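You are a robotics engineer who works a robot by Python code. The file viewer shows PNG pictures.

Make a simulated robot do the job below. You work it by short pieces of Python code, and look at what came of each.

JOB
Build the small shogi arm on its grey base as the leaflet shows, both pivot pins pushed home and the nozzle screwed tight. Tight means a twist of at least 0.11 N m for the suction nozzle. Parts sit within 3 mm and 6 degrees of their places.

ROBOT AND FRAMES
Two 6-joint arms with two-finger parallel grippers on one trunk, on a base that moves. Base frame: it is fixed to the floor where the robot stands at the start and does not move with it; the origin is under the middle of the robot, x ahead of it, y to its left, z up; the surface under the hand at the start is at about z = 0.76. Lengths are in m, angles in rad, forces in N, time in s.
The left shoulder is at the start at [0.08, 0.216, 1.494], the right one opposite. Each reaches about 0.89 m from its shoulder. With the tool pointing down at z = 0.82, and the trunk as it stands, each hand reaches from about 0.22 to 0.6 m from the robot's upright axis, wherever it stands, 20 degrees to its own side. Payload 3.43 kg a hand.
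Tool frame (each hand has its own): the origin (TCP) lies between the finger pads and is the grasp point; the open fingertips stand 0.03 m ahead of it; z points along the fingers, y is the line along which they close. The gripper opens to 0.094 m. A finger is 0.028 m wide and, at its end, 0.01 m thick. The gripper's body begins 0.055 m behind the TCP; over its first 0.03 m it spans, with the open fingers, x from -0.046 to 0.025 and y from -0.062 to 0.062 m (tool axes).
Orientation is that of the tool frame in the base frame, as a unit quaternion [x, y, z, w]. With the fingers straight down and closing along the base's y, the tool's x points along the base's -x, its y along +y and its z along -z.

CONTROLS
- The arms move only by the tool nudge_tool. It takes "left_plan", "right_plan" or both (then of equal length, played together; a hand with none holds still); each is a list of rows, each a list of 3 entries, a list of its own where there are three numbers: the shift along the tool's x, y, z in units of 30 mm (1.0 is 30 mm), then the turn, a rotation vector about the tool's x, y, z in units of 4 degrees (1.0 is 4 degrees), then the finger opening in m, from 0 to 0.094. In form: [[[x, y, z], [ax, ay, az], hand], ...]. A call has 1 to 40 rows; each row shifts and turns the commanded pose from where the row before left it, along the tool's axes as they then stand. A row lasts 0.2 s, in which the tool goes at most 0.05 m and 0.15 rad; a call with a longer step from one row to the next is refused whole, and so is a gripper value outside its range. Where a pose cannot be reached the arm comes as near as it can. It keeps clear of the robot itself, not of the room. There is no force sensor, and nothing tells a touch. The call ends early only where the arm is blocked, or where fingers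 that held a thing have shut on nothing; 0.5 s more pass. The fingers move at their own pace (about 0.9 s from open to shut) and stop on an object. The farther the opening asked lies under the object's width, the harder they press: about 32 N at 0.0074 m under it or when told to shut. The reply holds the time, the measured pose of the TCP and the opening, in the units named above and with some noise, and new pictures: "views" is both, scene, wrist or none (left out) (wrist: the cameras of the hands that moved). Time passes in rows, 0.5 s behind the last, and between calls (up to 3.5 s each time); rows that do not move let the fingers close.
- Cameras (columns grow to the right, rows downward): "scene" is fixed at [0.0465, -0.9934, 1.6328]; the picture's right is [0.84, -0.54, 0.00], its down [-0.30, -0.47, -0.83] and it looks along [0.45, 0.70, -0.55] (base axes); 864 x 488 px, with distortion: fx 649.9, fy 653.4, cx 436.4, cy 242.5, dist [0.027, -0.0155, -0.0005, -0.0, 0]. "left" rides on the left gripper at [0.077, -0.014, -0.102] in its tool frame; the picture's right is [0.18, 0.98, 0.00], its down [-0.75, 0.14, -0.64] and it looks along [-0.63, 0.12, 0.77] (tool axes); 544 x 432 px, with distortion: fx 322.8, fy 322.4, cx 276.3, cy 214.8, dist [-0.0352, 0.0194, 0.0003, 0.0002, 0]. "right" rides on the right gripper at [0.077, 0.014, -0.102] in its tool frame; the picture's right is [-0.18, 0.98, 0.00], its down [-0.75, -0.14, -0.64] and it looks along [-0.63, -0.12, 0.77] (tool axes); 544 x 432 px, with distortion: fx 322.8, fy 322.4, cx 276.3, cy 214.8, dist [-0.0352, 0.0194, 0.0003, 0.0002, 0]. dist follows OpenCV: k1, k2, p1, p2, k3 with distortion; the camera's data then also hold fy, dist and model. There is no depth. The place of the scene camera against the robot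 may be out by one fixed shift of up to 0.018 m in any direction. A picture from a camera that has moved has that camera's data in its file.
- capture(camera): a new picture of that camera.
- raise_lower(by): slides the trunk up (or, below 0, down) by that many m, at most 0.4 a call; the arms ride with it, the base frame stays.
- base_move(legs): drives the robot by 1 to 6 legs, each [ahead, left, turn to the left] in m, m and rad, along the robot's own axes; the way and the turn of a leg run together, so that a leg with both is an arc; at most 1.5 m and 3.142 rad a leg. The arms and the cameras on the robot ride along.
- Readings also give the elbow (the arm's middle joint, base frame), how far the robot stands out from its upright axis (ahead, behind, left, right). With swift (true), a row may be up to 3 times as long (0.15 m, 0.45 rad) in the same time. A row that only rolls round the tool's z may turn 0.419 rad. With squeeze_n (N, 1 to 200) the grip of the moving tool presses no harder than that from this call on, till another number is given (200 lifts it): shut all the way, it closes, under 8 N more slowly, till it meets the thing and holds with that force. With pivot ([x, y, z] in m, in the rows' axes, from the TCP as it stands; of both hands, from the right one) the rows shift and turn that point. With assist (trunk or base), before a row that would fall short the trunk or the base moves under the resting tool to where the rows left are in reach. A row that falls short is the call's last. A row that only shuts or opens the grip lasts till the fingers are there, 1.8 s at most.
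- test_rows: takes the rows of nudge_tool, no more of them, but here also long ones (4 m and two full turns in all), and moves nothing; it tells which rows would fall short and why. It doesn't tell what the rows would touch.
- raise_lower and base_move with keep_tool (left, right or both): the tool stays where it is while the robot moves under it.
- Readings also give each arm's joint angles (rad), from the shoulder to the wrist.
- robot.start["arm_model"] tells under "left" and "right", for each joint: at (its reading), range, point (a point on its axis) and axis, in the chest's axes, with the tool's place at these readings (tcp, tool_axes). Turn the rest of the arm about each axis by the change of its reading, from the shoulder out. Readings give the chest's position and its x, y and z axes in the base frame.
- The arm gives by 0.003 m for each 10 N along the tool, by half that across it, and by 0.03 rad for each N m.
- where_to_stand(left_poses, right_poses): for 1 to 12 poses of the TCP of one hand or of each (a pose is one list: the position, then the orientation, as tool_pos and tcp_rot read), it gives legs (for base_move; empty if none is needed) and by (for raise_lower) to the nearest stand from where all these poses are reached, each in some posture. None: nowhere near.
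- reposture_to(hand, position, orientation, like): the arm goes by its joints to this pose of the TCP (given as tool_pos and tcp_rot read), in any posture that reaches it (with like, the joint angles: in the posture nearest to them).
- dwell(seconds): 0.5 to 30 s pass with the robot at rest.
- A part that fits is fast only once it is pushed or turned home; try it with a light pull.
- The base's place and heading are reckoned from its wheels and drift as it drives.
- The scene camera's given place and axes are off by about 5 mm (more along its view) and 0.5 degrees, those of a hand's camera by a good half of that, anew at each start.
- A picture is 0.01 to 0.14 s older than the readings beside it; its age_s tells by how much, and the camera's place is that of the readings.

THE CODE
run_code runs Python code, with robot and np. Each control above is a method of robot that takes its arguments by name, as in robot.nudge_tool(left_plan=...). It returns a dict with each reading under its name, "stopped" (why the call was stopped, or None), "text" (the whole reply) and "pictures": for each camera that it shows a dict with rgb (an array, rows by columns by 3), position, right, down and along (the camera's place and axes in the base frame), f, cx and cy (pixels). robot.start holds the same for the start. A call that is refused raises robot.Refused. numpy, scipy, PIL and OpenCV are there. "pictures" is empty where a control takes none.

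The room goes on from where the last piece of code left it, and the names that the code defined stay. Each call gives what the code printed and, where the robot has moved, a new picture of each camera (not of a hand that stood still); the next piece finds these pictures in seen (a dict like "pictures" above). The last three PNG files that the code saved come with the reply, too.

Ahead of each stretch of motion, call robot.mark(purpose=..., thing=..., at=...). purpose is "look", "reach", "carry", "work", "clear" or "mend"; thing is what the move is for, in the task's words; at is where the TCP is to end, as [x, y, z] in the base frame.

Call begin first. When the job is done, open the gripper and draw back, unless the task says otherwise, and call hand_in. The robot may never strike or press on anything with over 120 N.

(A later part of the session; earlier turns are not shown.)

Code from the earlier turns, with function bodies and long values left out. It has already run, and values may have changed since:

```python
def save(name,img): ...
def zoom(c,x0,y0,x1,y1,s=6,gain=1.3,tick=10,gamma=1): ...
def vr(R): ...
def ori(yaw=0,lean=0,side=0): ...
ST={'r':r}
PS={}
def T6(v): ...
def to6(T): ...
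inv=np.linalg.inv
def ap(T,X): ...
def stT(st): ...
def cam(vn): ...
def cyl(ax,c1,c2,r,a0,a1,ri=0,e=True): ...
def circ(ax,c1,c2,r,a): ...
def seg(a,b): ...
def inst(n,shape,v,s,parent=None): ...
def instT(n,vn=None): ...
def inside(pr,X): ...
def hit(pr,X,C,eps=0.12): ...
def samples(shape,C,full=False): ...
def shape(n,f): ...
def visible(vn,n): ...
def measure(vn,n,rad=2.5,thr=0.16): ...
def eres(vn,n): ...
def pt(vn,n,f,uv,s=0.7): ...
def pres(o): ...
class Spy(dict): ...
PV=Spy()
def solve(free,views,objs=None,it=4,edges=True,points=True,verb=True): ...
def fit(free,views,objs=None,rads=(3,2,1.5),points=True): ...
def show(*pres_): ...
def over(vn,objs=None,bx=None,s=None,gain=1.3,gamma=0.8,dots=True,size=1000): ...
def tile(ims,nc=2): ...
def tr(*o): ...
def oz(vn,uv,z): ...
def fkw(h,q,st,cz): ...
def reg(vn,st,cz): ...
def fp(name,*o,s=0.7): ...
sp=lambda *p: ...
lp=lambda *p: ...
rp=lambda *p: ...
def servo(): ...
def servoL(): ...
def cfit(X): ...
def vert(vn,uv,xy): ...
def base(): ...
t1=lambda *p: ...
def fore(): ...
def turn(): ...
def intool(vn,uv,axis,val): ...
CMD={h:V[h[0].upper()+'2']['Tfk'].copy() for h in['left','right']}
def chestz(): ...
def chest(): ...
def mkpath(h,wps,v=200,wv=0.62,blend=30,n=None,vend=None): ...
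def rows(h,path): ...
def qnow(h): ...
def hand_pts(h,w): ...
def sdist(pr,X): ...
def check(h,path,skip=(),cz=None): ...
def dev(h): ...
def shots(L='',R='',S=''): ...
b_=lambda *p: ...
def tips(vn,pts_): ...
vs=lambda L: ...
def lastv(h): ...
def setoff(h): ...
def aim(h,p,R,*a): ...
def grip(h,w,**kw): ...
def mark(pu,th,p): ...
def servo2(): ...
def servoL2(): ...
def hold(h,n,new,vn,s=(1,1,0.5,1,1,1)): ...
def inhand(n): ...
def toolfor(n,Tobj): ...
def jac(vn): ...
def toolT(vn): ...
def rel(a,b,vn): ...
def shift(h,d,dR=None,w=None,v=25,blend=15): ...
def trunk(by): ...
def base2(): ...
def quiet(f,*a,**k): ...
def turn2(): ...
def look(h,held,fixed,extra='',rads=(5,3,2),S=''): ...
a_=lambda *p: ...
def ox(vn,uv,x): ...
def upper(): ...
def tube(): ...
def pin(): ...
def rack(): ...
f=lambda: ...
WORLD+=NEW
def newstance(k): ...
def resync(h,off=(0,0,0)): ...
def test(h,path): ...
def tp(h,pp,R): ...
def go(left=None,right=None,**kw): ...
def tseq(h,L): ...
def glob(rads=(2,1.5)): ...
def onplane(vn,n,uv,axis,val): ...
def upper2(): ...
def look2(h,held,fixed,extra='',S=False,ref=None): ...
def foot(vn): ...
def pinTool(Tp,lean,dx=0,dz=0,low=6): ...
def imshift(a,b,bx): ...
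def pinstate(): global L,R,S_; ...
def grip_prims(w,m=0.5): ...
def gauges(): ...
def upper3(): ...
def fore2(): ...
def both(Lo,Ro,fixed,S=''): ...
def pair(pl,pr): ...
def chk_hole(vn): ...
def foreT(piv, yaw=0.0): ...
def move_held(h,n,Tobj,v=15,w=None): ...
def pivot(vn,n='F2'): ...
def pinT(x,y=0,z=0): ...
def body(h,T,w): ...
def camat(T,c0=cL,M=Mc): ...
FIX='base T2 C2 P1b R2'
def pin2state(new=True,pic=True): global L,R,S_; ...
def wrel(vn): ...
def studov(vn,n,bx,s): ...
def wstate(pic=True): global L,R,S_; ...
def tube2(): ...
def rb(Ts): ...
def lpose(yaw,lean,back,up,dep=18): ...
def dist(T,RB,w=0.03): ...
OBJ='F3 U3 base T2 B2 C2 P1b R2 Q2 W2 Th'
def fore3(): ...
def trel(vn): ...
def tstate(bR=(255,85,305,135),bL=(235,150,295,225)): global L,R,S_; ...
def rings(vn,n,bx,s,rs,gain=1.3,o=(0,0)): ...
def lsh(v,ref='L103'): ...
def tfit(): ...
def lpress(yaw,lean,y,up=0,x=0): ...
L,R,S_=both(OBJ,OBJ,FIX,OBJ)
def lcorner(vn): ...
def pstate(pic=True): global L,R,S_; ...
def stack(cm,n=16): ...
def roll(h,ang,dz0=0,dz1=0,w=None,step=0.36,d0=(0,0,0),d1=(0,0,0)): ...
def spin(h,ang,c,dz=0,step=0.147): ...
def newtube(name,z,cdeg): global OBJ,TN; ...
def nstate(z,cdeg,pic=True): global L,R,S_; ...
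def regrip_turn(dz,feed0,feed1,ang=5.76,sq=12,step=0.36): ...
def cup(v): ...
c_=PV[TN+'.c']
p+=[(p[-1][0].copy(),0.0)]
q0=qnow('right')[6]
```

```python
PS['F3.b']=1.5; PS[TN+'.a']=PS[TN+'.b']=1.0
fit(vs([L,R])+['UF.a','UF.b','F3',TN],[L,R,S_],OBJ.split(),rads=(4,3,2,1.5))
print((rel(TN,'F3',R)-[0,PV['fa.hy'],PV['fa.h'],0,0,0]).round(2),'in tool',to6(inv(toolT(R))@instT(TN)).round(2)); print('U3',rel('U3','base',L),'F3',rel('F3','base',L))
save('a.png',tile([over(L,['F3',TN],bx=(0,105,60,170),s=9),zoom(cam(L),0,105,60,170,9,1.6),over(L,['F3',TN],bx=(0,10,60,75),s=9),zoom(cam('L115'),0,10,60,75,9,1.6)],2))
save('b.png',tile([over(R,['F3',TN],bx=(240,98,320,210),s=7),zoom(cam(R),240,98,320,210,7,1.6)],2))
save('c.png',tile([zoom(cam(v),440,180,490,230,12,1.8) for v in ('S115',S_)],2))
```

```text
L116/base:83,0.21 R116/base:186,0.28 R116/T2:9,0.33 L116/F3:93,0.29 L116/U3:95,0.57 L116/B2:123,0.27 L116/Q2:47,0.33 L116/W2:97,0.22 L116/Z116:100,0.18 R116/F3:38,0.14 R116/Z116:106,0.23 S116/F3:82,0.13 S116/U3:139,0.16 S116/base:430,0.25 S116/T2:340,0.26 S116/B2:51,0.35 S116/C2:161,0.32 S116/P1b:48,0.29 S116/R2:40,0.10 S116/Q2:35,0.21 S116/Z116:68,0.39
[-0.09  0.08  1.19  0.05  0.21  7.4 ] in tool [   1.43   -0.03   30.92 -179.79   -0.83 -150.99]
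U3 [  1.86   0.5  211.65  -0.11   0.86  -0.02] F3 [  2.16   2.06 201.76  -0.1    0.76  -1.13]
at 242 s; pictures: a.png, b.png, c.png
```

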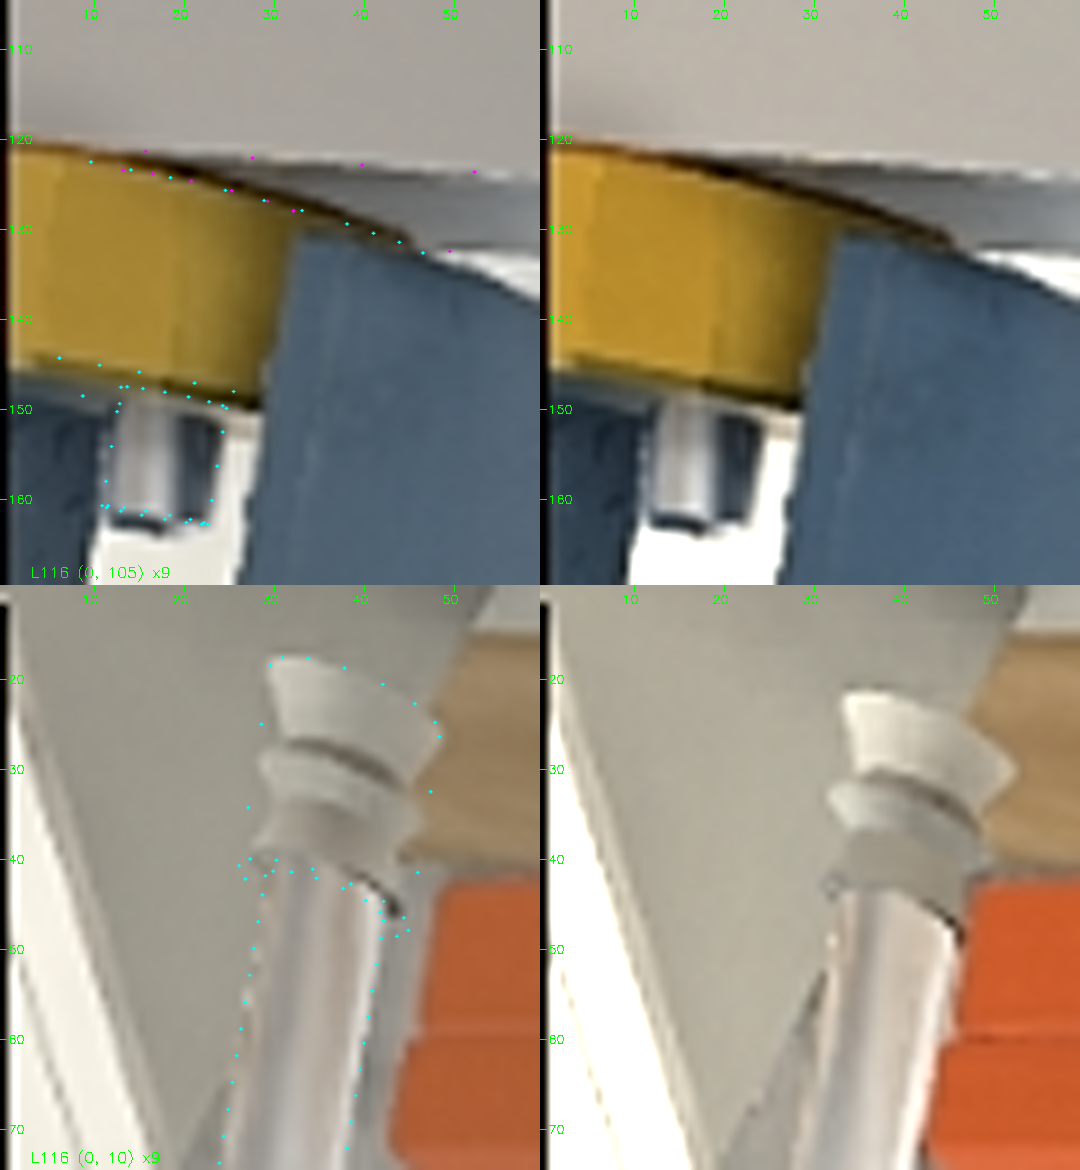

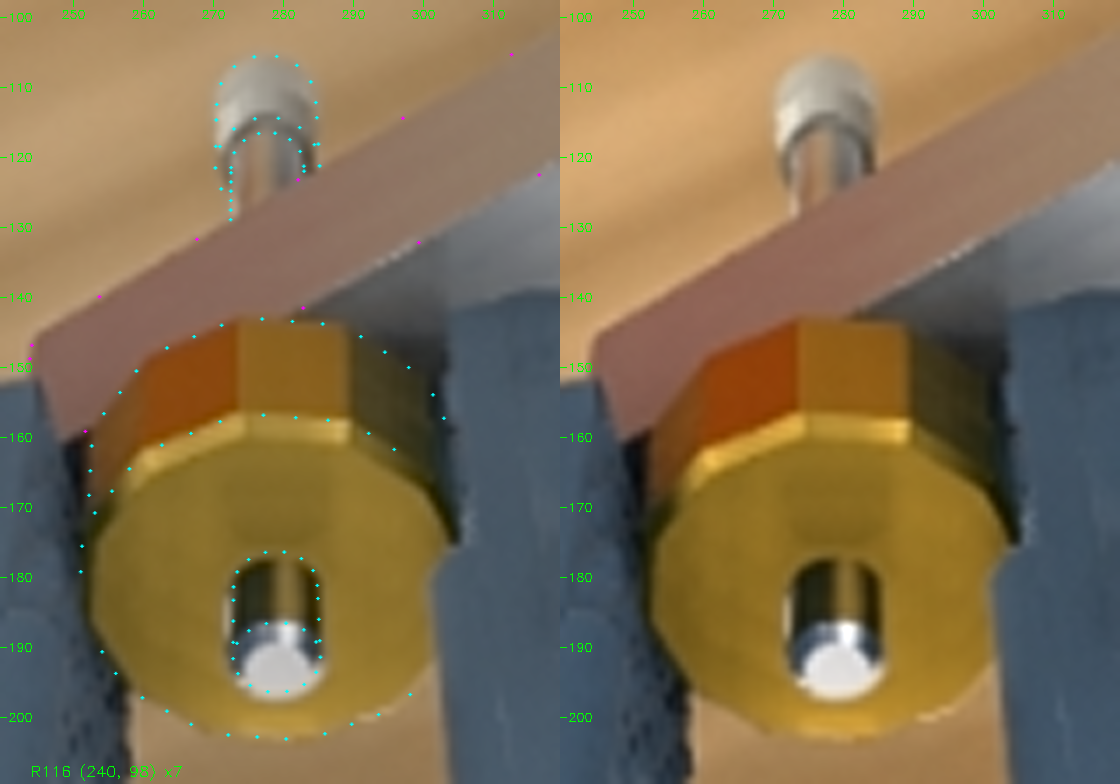

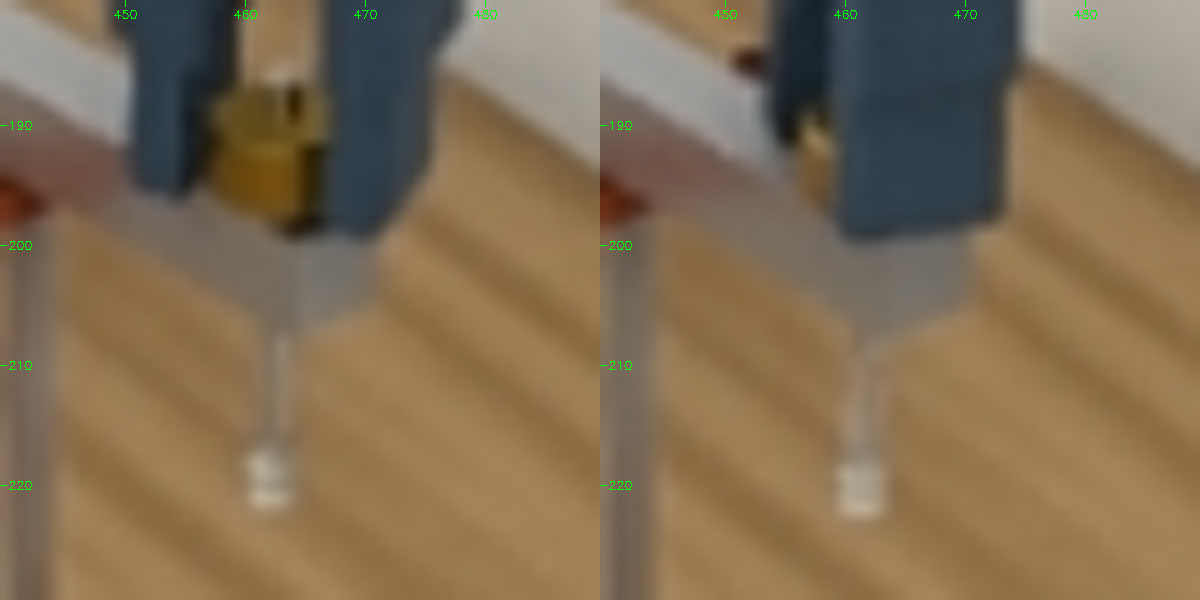

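```python
def q7s(n=5):
    out=[]
    for i in range(n):
        r=robot.capture(camera='right'); out.append([r[k] for k in r if 'right' in k and 'joint' in k][0][6])
    return np.round(out,4)
print(q7s())
c_=PV[TN+'.c']; Ra=R; Ta_=toolT(R).copy()
p=spin('right',0.18,np.zeros(3),step=0.037)
go(right=p)
print(q7s())
nstate(1.2,c_)
print('tool turned',np.degrees(vr(Ta_[:3,:3].T@toolT(R)[:3,:3])).round(2),'cmd',np.degrees(0.18))
```

```text
Traceback (most recent call last):
  File "code162", line 6, in <module>
    print(q7s())
          ~~~^^
  File "code162", line 4, in q7s
    r=robot.capture(camera='right'); out.append([r[k] for k in r if 'right' in k and 'joint' in k][0][6])
                                                ~~~~~~~~~~~~~~~~~~~~~~~~~~~~~~~~~~~~~~~~~~~~~~~~~~^^^
IndexError: list index out of range
at 242 s; pictures: none, as the robot has not moved
```

```python
r=robot.capture(camera='right'); print([k for k in r]); print([k for k in ST['r']]); print(ST['r']['text'][:1200])
```

```text
['stopped', 'text', 'taken', 'pictures']
['stopped', 'text', 't', 'left_tool_pos', 'left_tcp_rot', 'left_width', 'left_joint angles', 'left_elbow', 'right_tool_pos', 'right_tcp_rot', 'right_width', 'right_joint angles', 'right_elbow', "right joints allow a turn about the tool's z of", 'trunk travel left (down, up)', 'robot x, y, heading', 'stands out', 'chest position', 'chest axes', 'pictures']
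t: 242.1
left_tool_pos: [0.6837, 0.1381, 1.0101]
left_tcp_rot: [0.116, 0.904, -0.055, 0.408]
left_width: 0.0
left_joint angles: [-0.091, -0.192, 0.0, 1.888, 0.161, -0.864, -0.208]
left_elbow: [0.2193, 0.2063, 1.1435]
right_tool_pos: [0.7189, -0.0214, 1.0152]
right_tcp_rot: [0.127, 0.992, -0.002, 0.0]
right_width: 0.0247
right_joint angles: [-0.417, 0.464, 0.0, 1.285, -0.003, -1.751, 0.665]
right_elbow: [0.4261, -0.1497, 1.201]
right joints allow a turn about the tool's z of: [2.269, -3.665]
trunk travel left (down, up): [-0.839, 0.001]
robot x, y, heading: [0.1673, -0.0101, -0.006]
stands out: [0.6, 0.337, 0.31, 0.315]
chest position: [0.1688, -0.0103, 1.5076]
chest axes: [[1.0, -0.0074, 0.0004], [0.0074, 1.0, 0.0003], [-0.0004, -0.0003, 1.0]]
at 242 s; pictures: none, as the robot has not moved
```

```python
c_=PV[TN+'.c']; Ra=R; Ta_=toolT(R).copy(); qa=qnow('right')[6]
p=spin('right',0.18,np.zeros(3),step=0.037)
go(right=p)
print('q7 moved',round(qnow('right')[6]-qa,4),'of 0.18')
nstate(1.2,c_)
print('tool turned',np.degrees(vr(Ta_[:3,:3].T@toolT(R)[:3,:3])).round(2),'cmd',np.degrees(0.18))
save('b.png',tile([zoom(cam(Ra),240,98,320,210,7,1.6),zoom(cam(R),240,98,320,210,7,1.6)],2))
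save('c.png',tile([zoom(cam('L116'),0,105,60,170,9,1.6),zoom(cam(L),0,105,60,170,9,1.6)],2))
```

```text
t 244.0 right cmd [ 721.1  -22.9 1015.1] [-24.9  -0.1  -0.1] fk-cmd [-3.8  0.7 -0.7] [-0.13 -0.03  0.1 ] rd-cmd [-2.4  1.6 -0.3] [ 0.09 -0.07  0.23] w 0.0246 cz 1.5075
q7 moved 0.178 of 0.18
L117 nozzle [-0.04  0.1   1.13  0.16  0.04  7.73] in tool [   1.65    0.05   30.76  179.83   -0.18 -140.17]
R true-cmd [-3.1  0.9 -0.6] L [0.3 1.1 5.3] q7 0.843
U3 [  0.87   1.09 211.66  -0.36   0.45  -0.02] F3 [  1.2    2.65 201.79  -0.05   0.25  -0.87]
tool turned [ 0.01  0.11 10.23] cmd 10.313240312354818
at 244 s; pictures: scene, right, a.png, b.png, c.png
```

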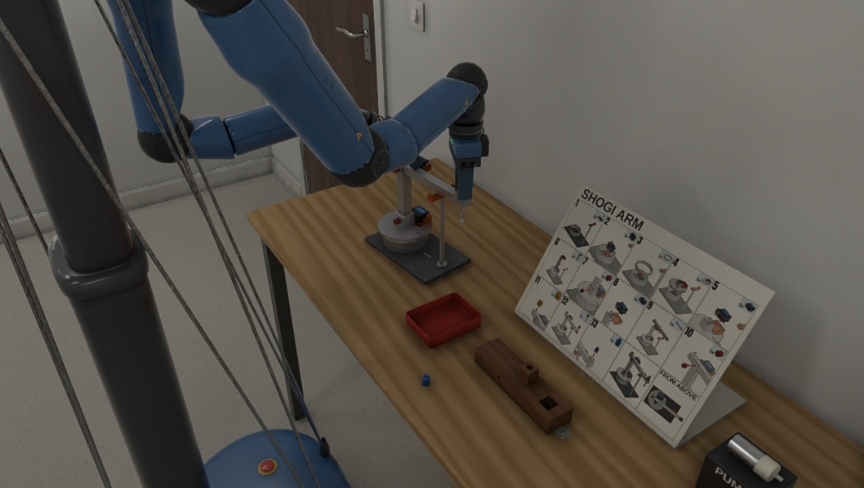

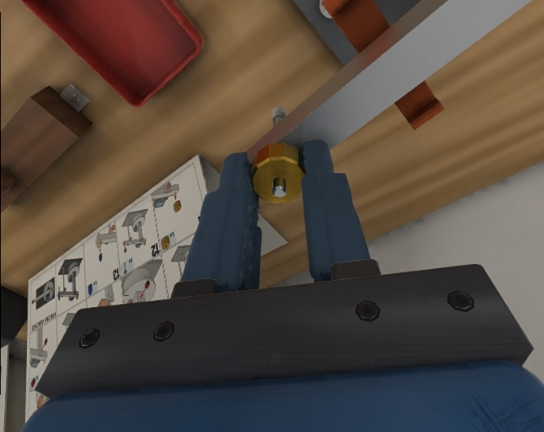

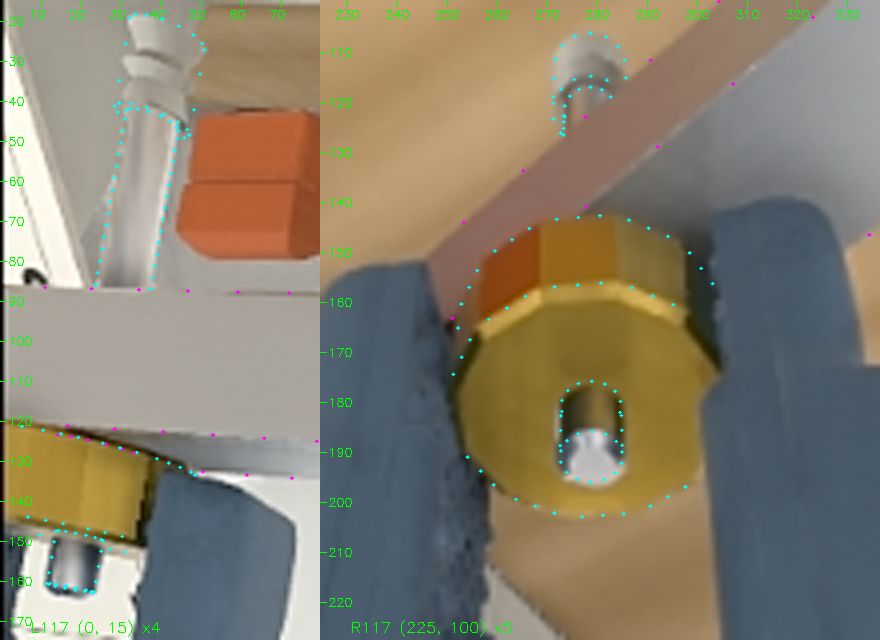

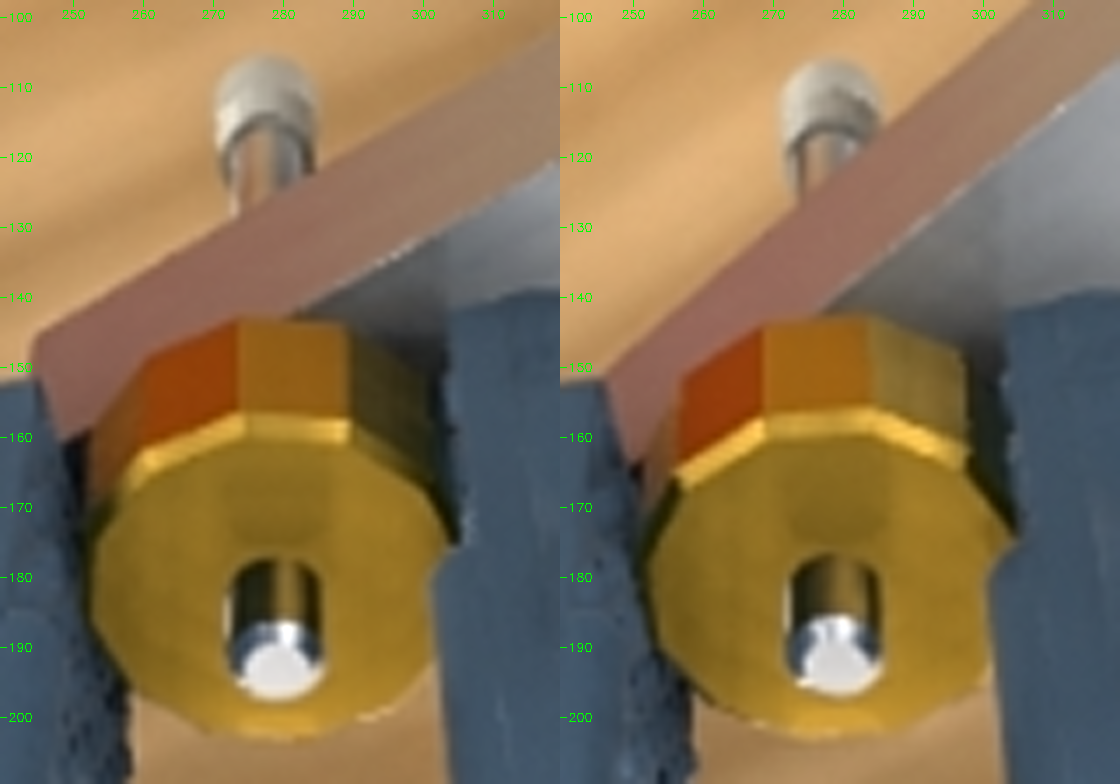

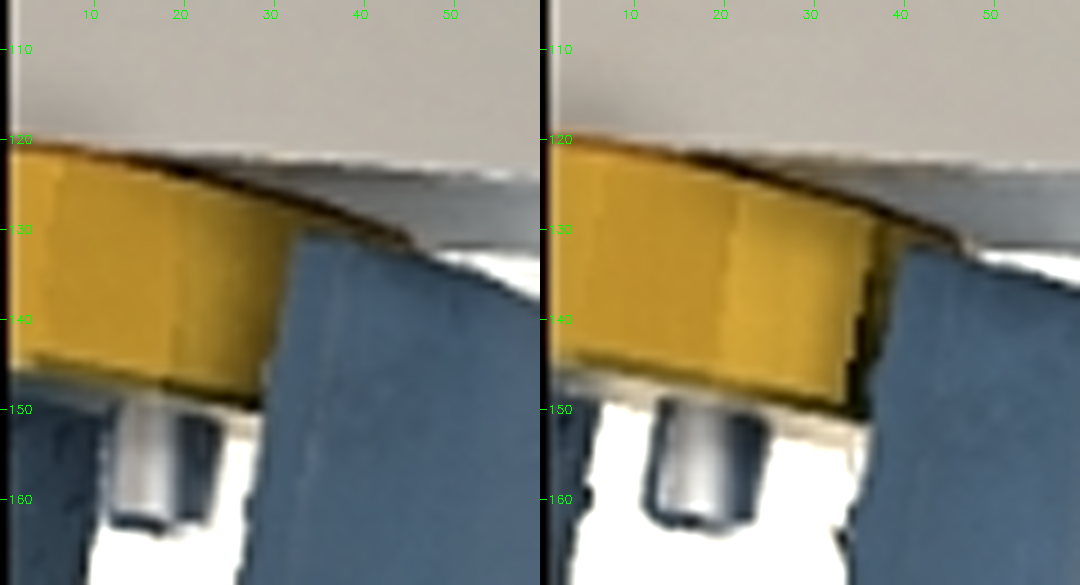

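```python
c_=PV[TN+'.c']; Ra=R; Ta_=toolT(R).copy(); qa=qnow('right')[6]
p=spin('right',0.21,np.zeros(3),step=0.036)
go(right=p,squeeze_n=20)
print('q7 moved',round(qnow('right')[6]-qa,4),'of 0.21')
nstate(1.2,c_-2)
print('tool turned',np.degrees(vr(Ta_[:3,:3].T@toolT(R)[:3,:3])).round(2),'cmd',np.degrees(0.21))
save('b.png',tile([zoom(cam(Ra),240,98,320,210,7,1.6),zoom(cam(R),240,98,320,210,7,1.6)],2))
print('scene: plate',imshift('S109',S_,(420,250,472,285)),'disc',imshift('S109',S_,(375,215,400,250)),'servo',imshift('S109',S_,(410,203,434,228)))
```

```text
t 245.6 right cmd [ 721.1  -22.9 1015.1] [-37.   -0.1  -0.2] fk-cmd [-3.9  1.1 -0.9] [-0.35  0.06  0.53] rd-cmd [-2.6  1.5 -0.1] [-0.33  0.07  0.61] w 0.0245 cz 1.5075
q7 moved 0.204 of 0.21
L118 nozzle [-0.    0.12  1.12  0.11  0.17  2.62] in tool [   1.98    0.06   30.91 -179.88   -0.72 -133.97]
R true-cmd [-3.2  0.7 -0.4] L [0.4 0.9 5.3] q7 1.047
U3 [  1.64   1.12 211.65  -0.37   0.77  -0.02] F3 [  1.87   2.84 201.75  -0.07   0.8   -1.19]
tool turned [ 0.28 -0.04 11.64] cmd 12.032113697747288
scene: plate [-0.05 -0.02] disc [0.01 0.03] servo [-0.04  0.02]
at 246 s; pictures: scene, right, a.png, b.png
```

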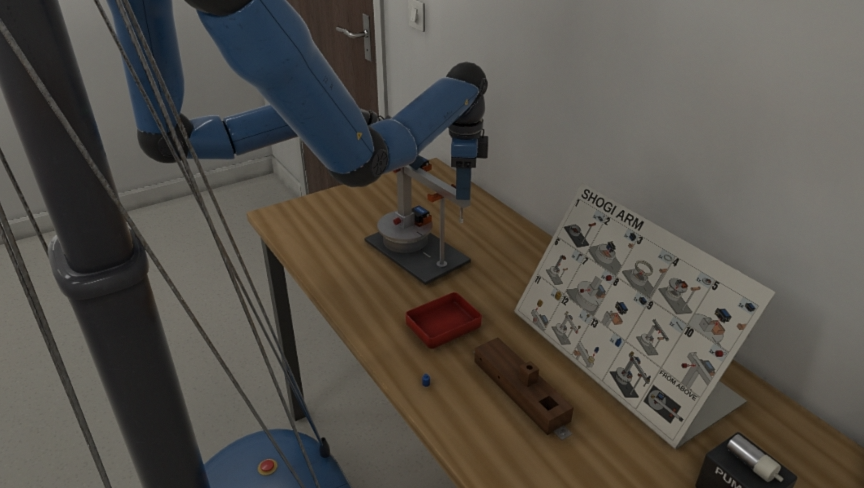

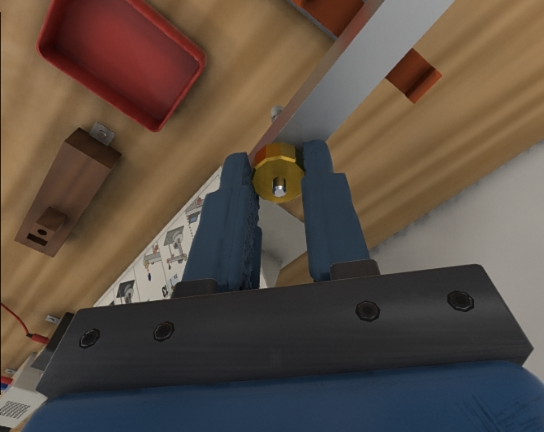

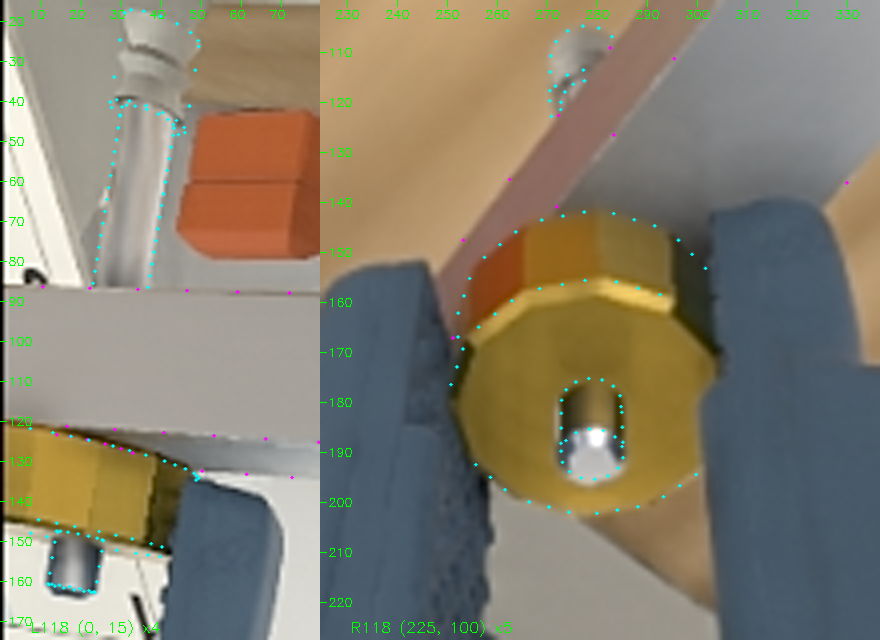

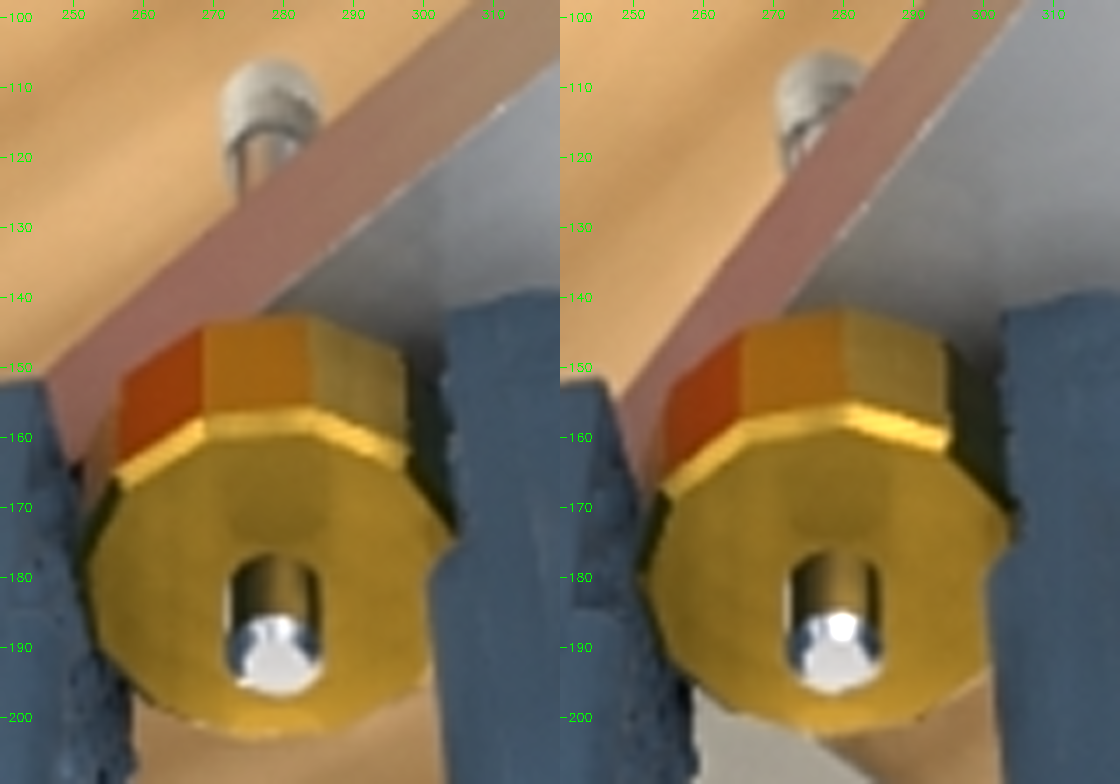

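```python
c_=PV[TN+'.c']; Ra=R; Ta_=toolT(R).copy(); qa=qnow('right')[6]
mark('clear','suction nozzle',CMD['right'][:3,3]+[0,0,32])
go(right=[(CMD['right'].copy(),0.038)])
print('q7 moved',round(qnow('right')[6]-qa,4))
nstate(1.1,c_)
print('tool turned',np.degrees(vr(Ta_[:3,:3].T@toolT(R)[:3,:3])).round(2))
quiet(fit,['Q2','W2'],[L,S_],['Q2','W2'],rads=(4,2,1.5)); show('Q2','W2')
save('b.png',tile([zoom(cam('L110'),300,60,544,220,4),zoom(cam(L),300,60,544,220,4)],1))
```

```text
t 246.3 right cmd [ 721.1  -22.9 1015.1] [-37.   -0.1  -0.2] fk-cmd [-4.1  2.2 -1.3] [ 0.11 -0.3   0.18] rd-cmd [-2.4  2.4 -2. ] [ 0.14 -0.33  0.13] w 0.0385 cz 1.5075
q7 moved 0.007
L119 nozzle [0.06 0.07 1.11 0.15 0.13 2.3 ] in tool [   0.59   -0.91   30.01  179.98   -0.06 -132.99]
R true-cmd [-3.1  1.8 -1.3] L [0.8 1.6 5.3] q7 1.054
U3 [ -0.6    0.57 211.66  -0.14  -0.16  -0.02] F3 [ -0.34   2.48 201.71  -0.09  -0.15  -0.26]
tool turned [-0.56 -0.04  0.37]
Q2 x=-14.78(0.56) y=-0.01(0.14) z=-0.74(0.26) a=-0.00(0.01) b=-2.12(1.19) c=0.80(0.82)
W2 x=-0.55(0.40) y=33.50(0.15) z=20.00(0.08) a=0.12(0.31) b=-0.07(0.32) c=-0.00(0.01)
at 246 s; pictures: scene, right, a.png, b.png
```

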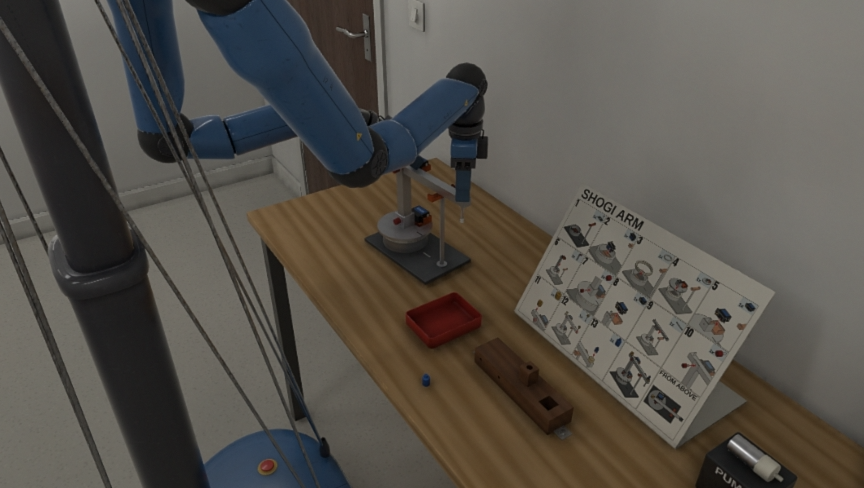

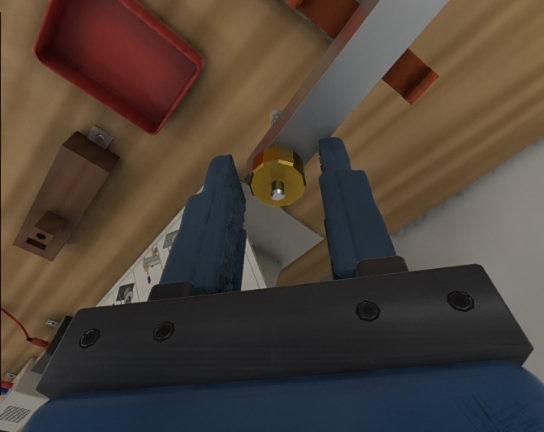

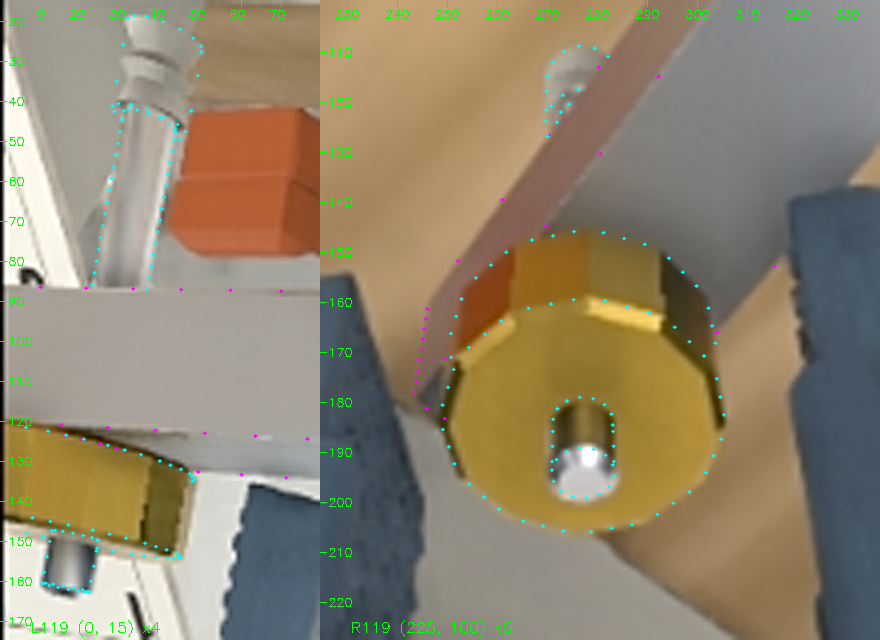

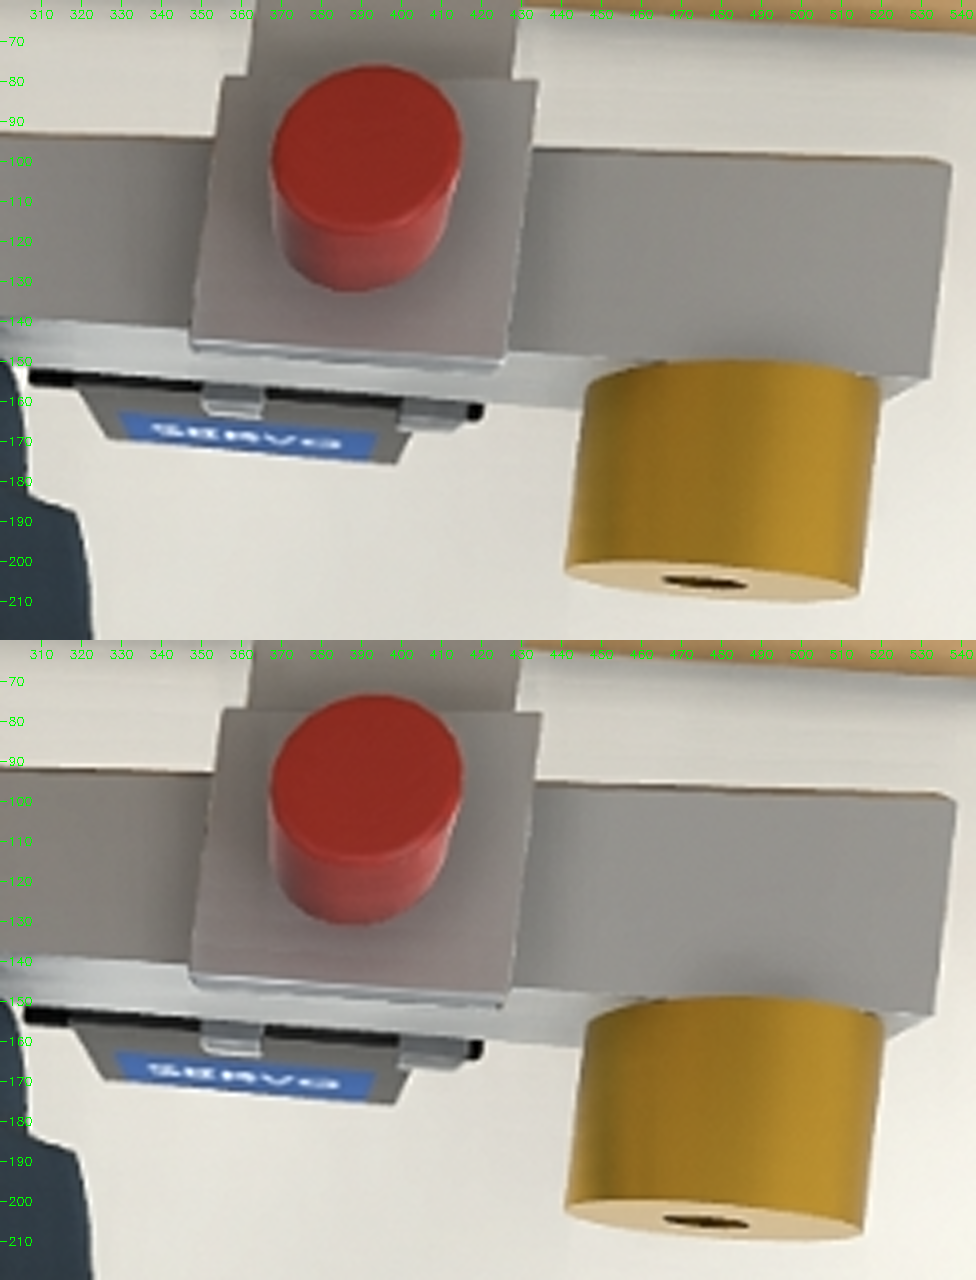

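```python
inst('Z','tube2',[0,PV['fa.hy'],20.25,0,0,2.3],[0.15,0.15,0.2,0.2,0.2,3],'F3'); WORLD.append('Z'); OBJ='F3 U3 base T2 B2 C2 P1b R2 Q2 W2 Z'
Np=instT('N')[:3,3]; c0=CMD['right'][:3,3].copy()
pr=mkpath('right',[(c0+[0,0,32],None,0.038,80),(c0+[-45,-45,34],ori(-40),0.038),(np.r_[Np[:2]+[22,18],895],ori(-40),0.038),(np.r_[Np[:2]+[1,-1],840],ori(-40),0.038,120)])
check('right',pr); pair([(CMD['left'],0.0)],pr); print(test('right',pr)[:400])
```

```text
right 15 rows; joint margin 0.09 at (row,j) (4, 6) dq 0.14 q [ 0.07 -0.26  0.    1.62 -0.   -1.36  0.62] near: {('fing', 'F3'): (7.5, 0), ('fing', 'Z'): (5.3, 0)}
arms apart (np.float64(43.0), 0, 0, 0)
every row is in reach
at 246 s; pictures: scene
```

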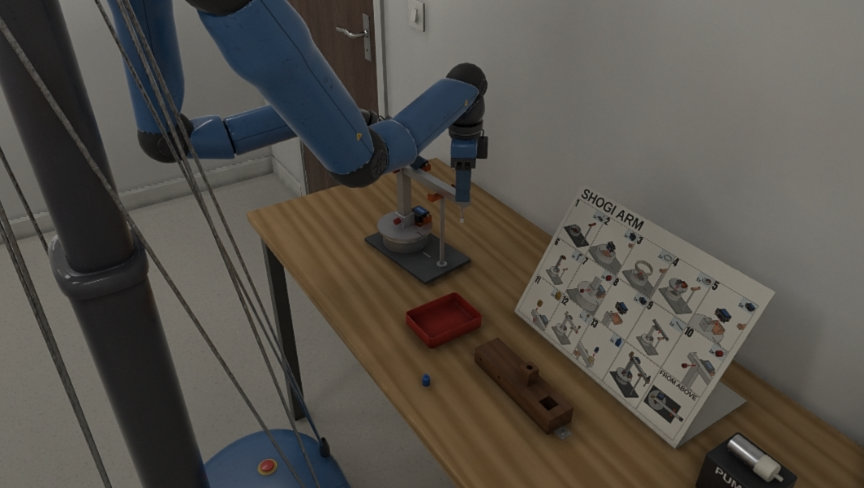

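```python
mark('reach','blue cap',Np+[0,0,33])
go(right=pr)
L,R,S_=shots(OBJ,'N rack',OBJ+' N rack')
for k in 'xyz': PS['v'+R+'.'+k]=0.8; PS['v'+L+'.'+k]=0.8
fit(['v'+R],[R],['N','rack'],rads=(5,3,2,1.5)); print(to6(inv(toolT(R))@instT('N')).round(2),(toolT(R)-CMD['right'])[:3,3].round(1))
save('a.png',over(R,['N'],bx=(240,90,320,170),s=8))
quiet(fit,['v'+L],[L],FIX.split(),rads=(4,2,1.5))
fit(['v'+L,'UF.a','UF.b','F3','Z'],[L,S_],OBJ.split(),rads=(3,2,1.5)); show('Z'); print('U3',rel('U3','base',L),'F3',rel('F3','base',L))
save('b.png',tile([over(L,['F3','Z'],bx=(0,105,60,170),s=9),zoom(cam(L),0,105,60,170,9,1.6)],2))
```

```text
t 249.8 right cmd [ 491.8 -244.9  840. ] [-40.  -0.   0.] fk-cmd [-5.2 -0.1 -1.4] [-0.01 -0.18 -0.11] rd-cmd [-3.3 -0.2 -2.1] [-0.23 -0.28 -0.13] w 0.0385 cz 1.5075
shots 120
R120/N:74,0.27 R120/rack:43,0.27
[  -0.71    1.88   77.49 -179.94   -0.12 -139.91] [-2.9  0.1 -1. ]
L120/base:76,0.22 L120/F3:90,0.25 L120/U3:95,0.50 L120/B2:122,0.36 L120/Q2:47,0.26 L120/W2:103,0.21 L120/Z:117,0.23 S120/F3:90,0.12 S120/U3:167,0.23 S120/base:276,0.31 S120/T2:332,0.28 S120/B2:38,0.40 S120/C2:161,0.30 S120/P1b:48,0.30 S120/R2:27,0.88 S120/Q2:48,0.38 S120/Z:136,0.39
Z x=0.01(0.14) y=-201.94(0.14) z=20.25(0.12) a=0.05(0.17) b=0.01(0.18) c=2.32(2.90)
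U3 [ -0.68   0.24 211.66  -0.01  -0.19  -0.02] F3 [ -0.42   2.19 201.72  -0.09  -0.22  -0.24]
at 250 s; pictures: scene, right, a.png, b.png
```

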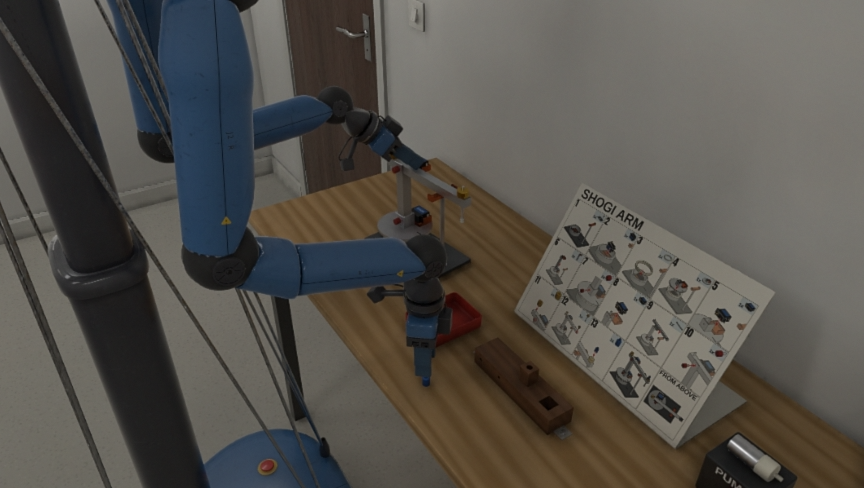

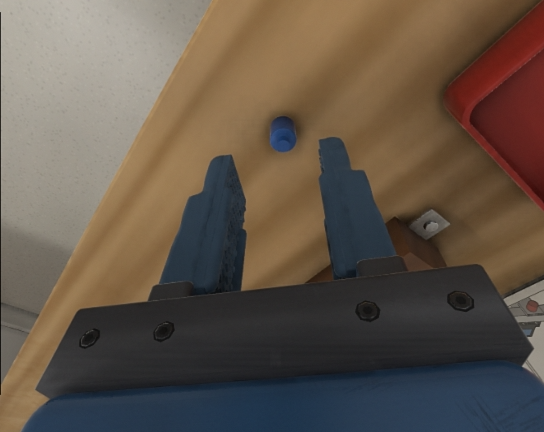

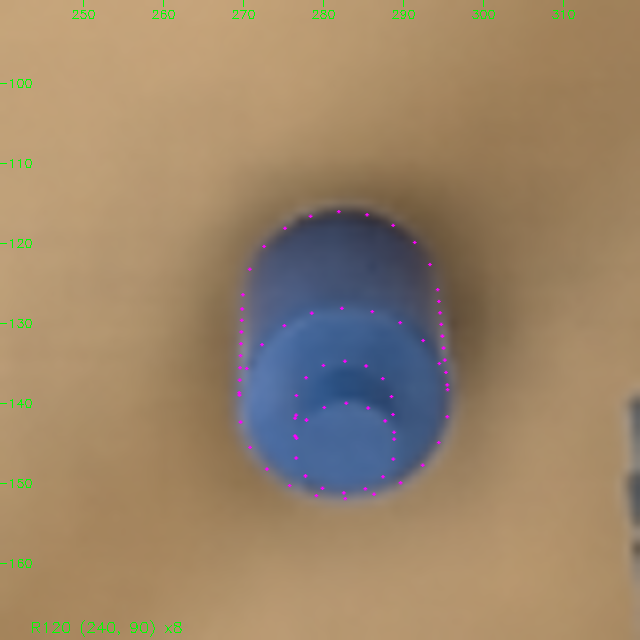

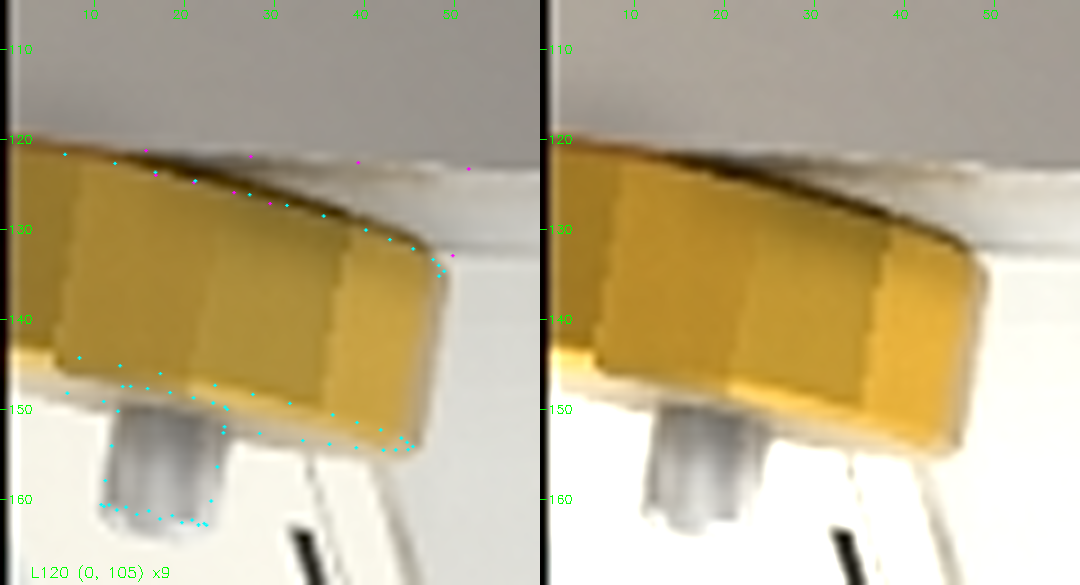

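```python
setoff('right'); Np=instT('N')[:3,3]
pr=mkpath('right',[aim('right',Np+[0,0,33],ori(-40),0.026,75)],blend=20)
check('right',pr)
go(right=pr)
L,R,S_=shots(OBJ,'N rack',OBJ+' N rack')
for k in 'xyz': PS['v'+R+'.'+k]=0.8
fit(['v'+R],[R],['N','rack'],rads=(5,3,2,1.5)); print(to6(inv(toolT(R))@instT('N')).round(2),(toolT(R)-CMD['right'])[:3,3].round(1))
save('a.png',over(R,['N'],bx=(230,125,330,225),s=7))
```

```text
right 4 rows; joint margin 0.67 at (row,j) (0, 6) dq 0.07 q [ 0.06 -0.2   0.    1.42  0.   -1.22  0.63] near: {('fing', 'N'): (3.9, 3), ('fing', 'table'): (4.0, 3)}
t 251.2 right cmd [ 493.7 -244.   795.5] [-39.9  -0.1  -0.1] fk-cmd [-4.5  0.6 -1.7] [ 0.15  0.02 -0.09] rd-cmd [-1.9  0.6 -1.6] [ 0.16  0.04 -0.22] w 0.0254 cz 1.5075
shots 121
R121/N:71,0.38
[  -0.4    -0.64   32.45 -180.      0.25 -140.  ] [-2.7  0.7 -1.6]
at 251 s; pictures: scene, right, a.png
```

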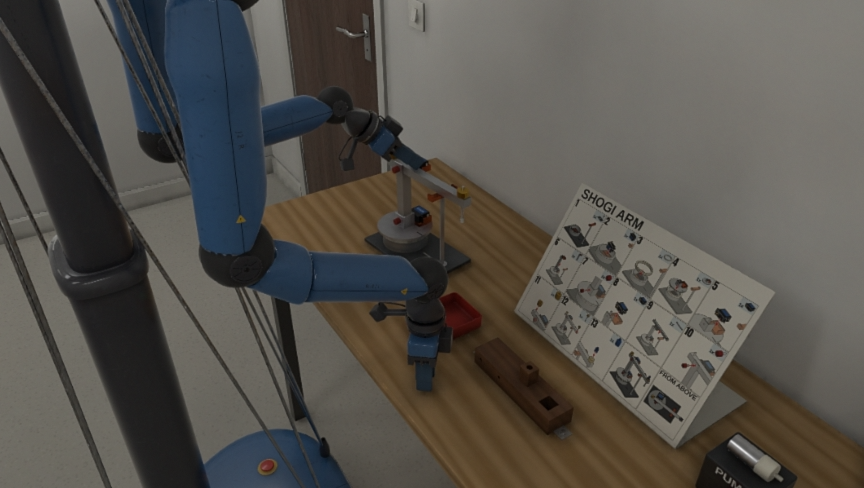

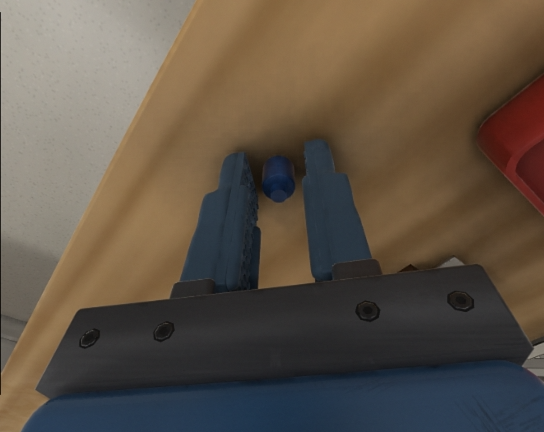

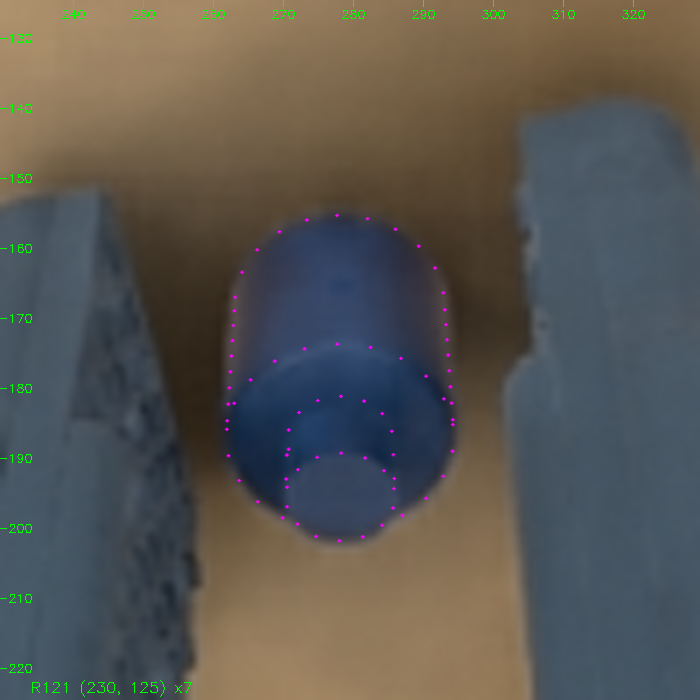

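```python
go(right=[(CMD['right'].copy(),0.0)],squeeze_n=15)
Rp=R
L,R,S_=shots(OBJ,'Nh',OBJ)
hold('right','N','Nh',Rp,(1,1,0.5,1,1,0.01))
fit(['Nh'],[R],['Nh'],rads=(4,2,1.5)); print(to6(inhand('Nh')).round(2))
save('a.png',over(R,['Nh'],bx=(230,125,330,225),s=7))
Sp=ap(instT('Z'),[0,0,20.3]); print(Sp)
c0=CMD['right'][:3,3].copy(); offR=np.array([3.0,-1.8,1.0]); tg=Sp+offR+[0,0,32.5+10]
pr=mkpath('right',[(c0+[2,2,40],None,None,110),(tg+[-55,-55,2],),(tg,ori(-40),None,90)])
check('right',pr); pair([(CMD['left'],0.0)],pr); print(test('right',pr)[:400])
```

```text
t 252.5 right cmd [ 493.7 -244.   795.5] [-39.9  -0.1  -0.1] fk-cmd [-4.2  0.1 -1.8] [-0.11  0.15 -0.16] rd-cmd [-1.5  0.1 -1.8] [-0.1   0.01 -0.07] w 0.0138 cz 1.5075
shots 122
R122/Nh:32,0.25
[  -0.16   -0.22   32.47 -179.89    0.1  -140.  ]
[ 716.8758  -21.7914 1004.0692]
right 16 rows; joint margin 0.06 at (row,j) (10, 6) dq 0.09 q [-0.41  0.48  0.    1.36  0.   -1.84  1.1 ] near: {('fing', 'table'): (11.1, 0), ('load', 'table'): (8.7, 0), ('fing', 'Z'): (14.3, 14), ('load', 'Z'): (11.7, 15)}
arms apart (np.float64(61.6), 15, 0, 0)
every row is in reach
at 253 s; pictures: scene, right, a.png
```

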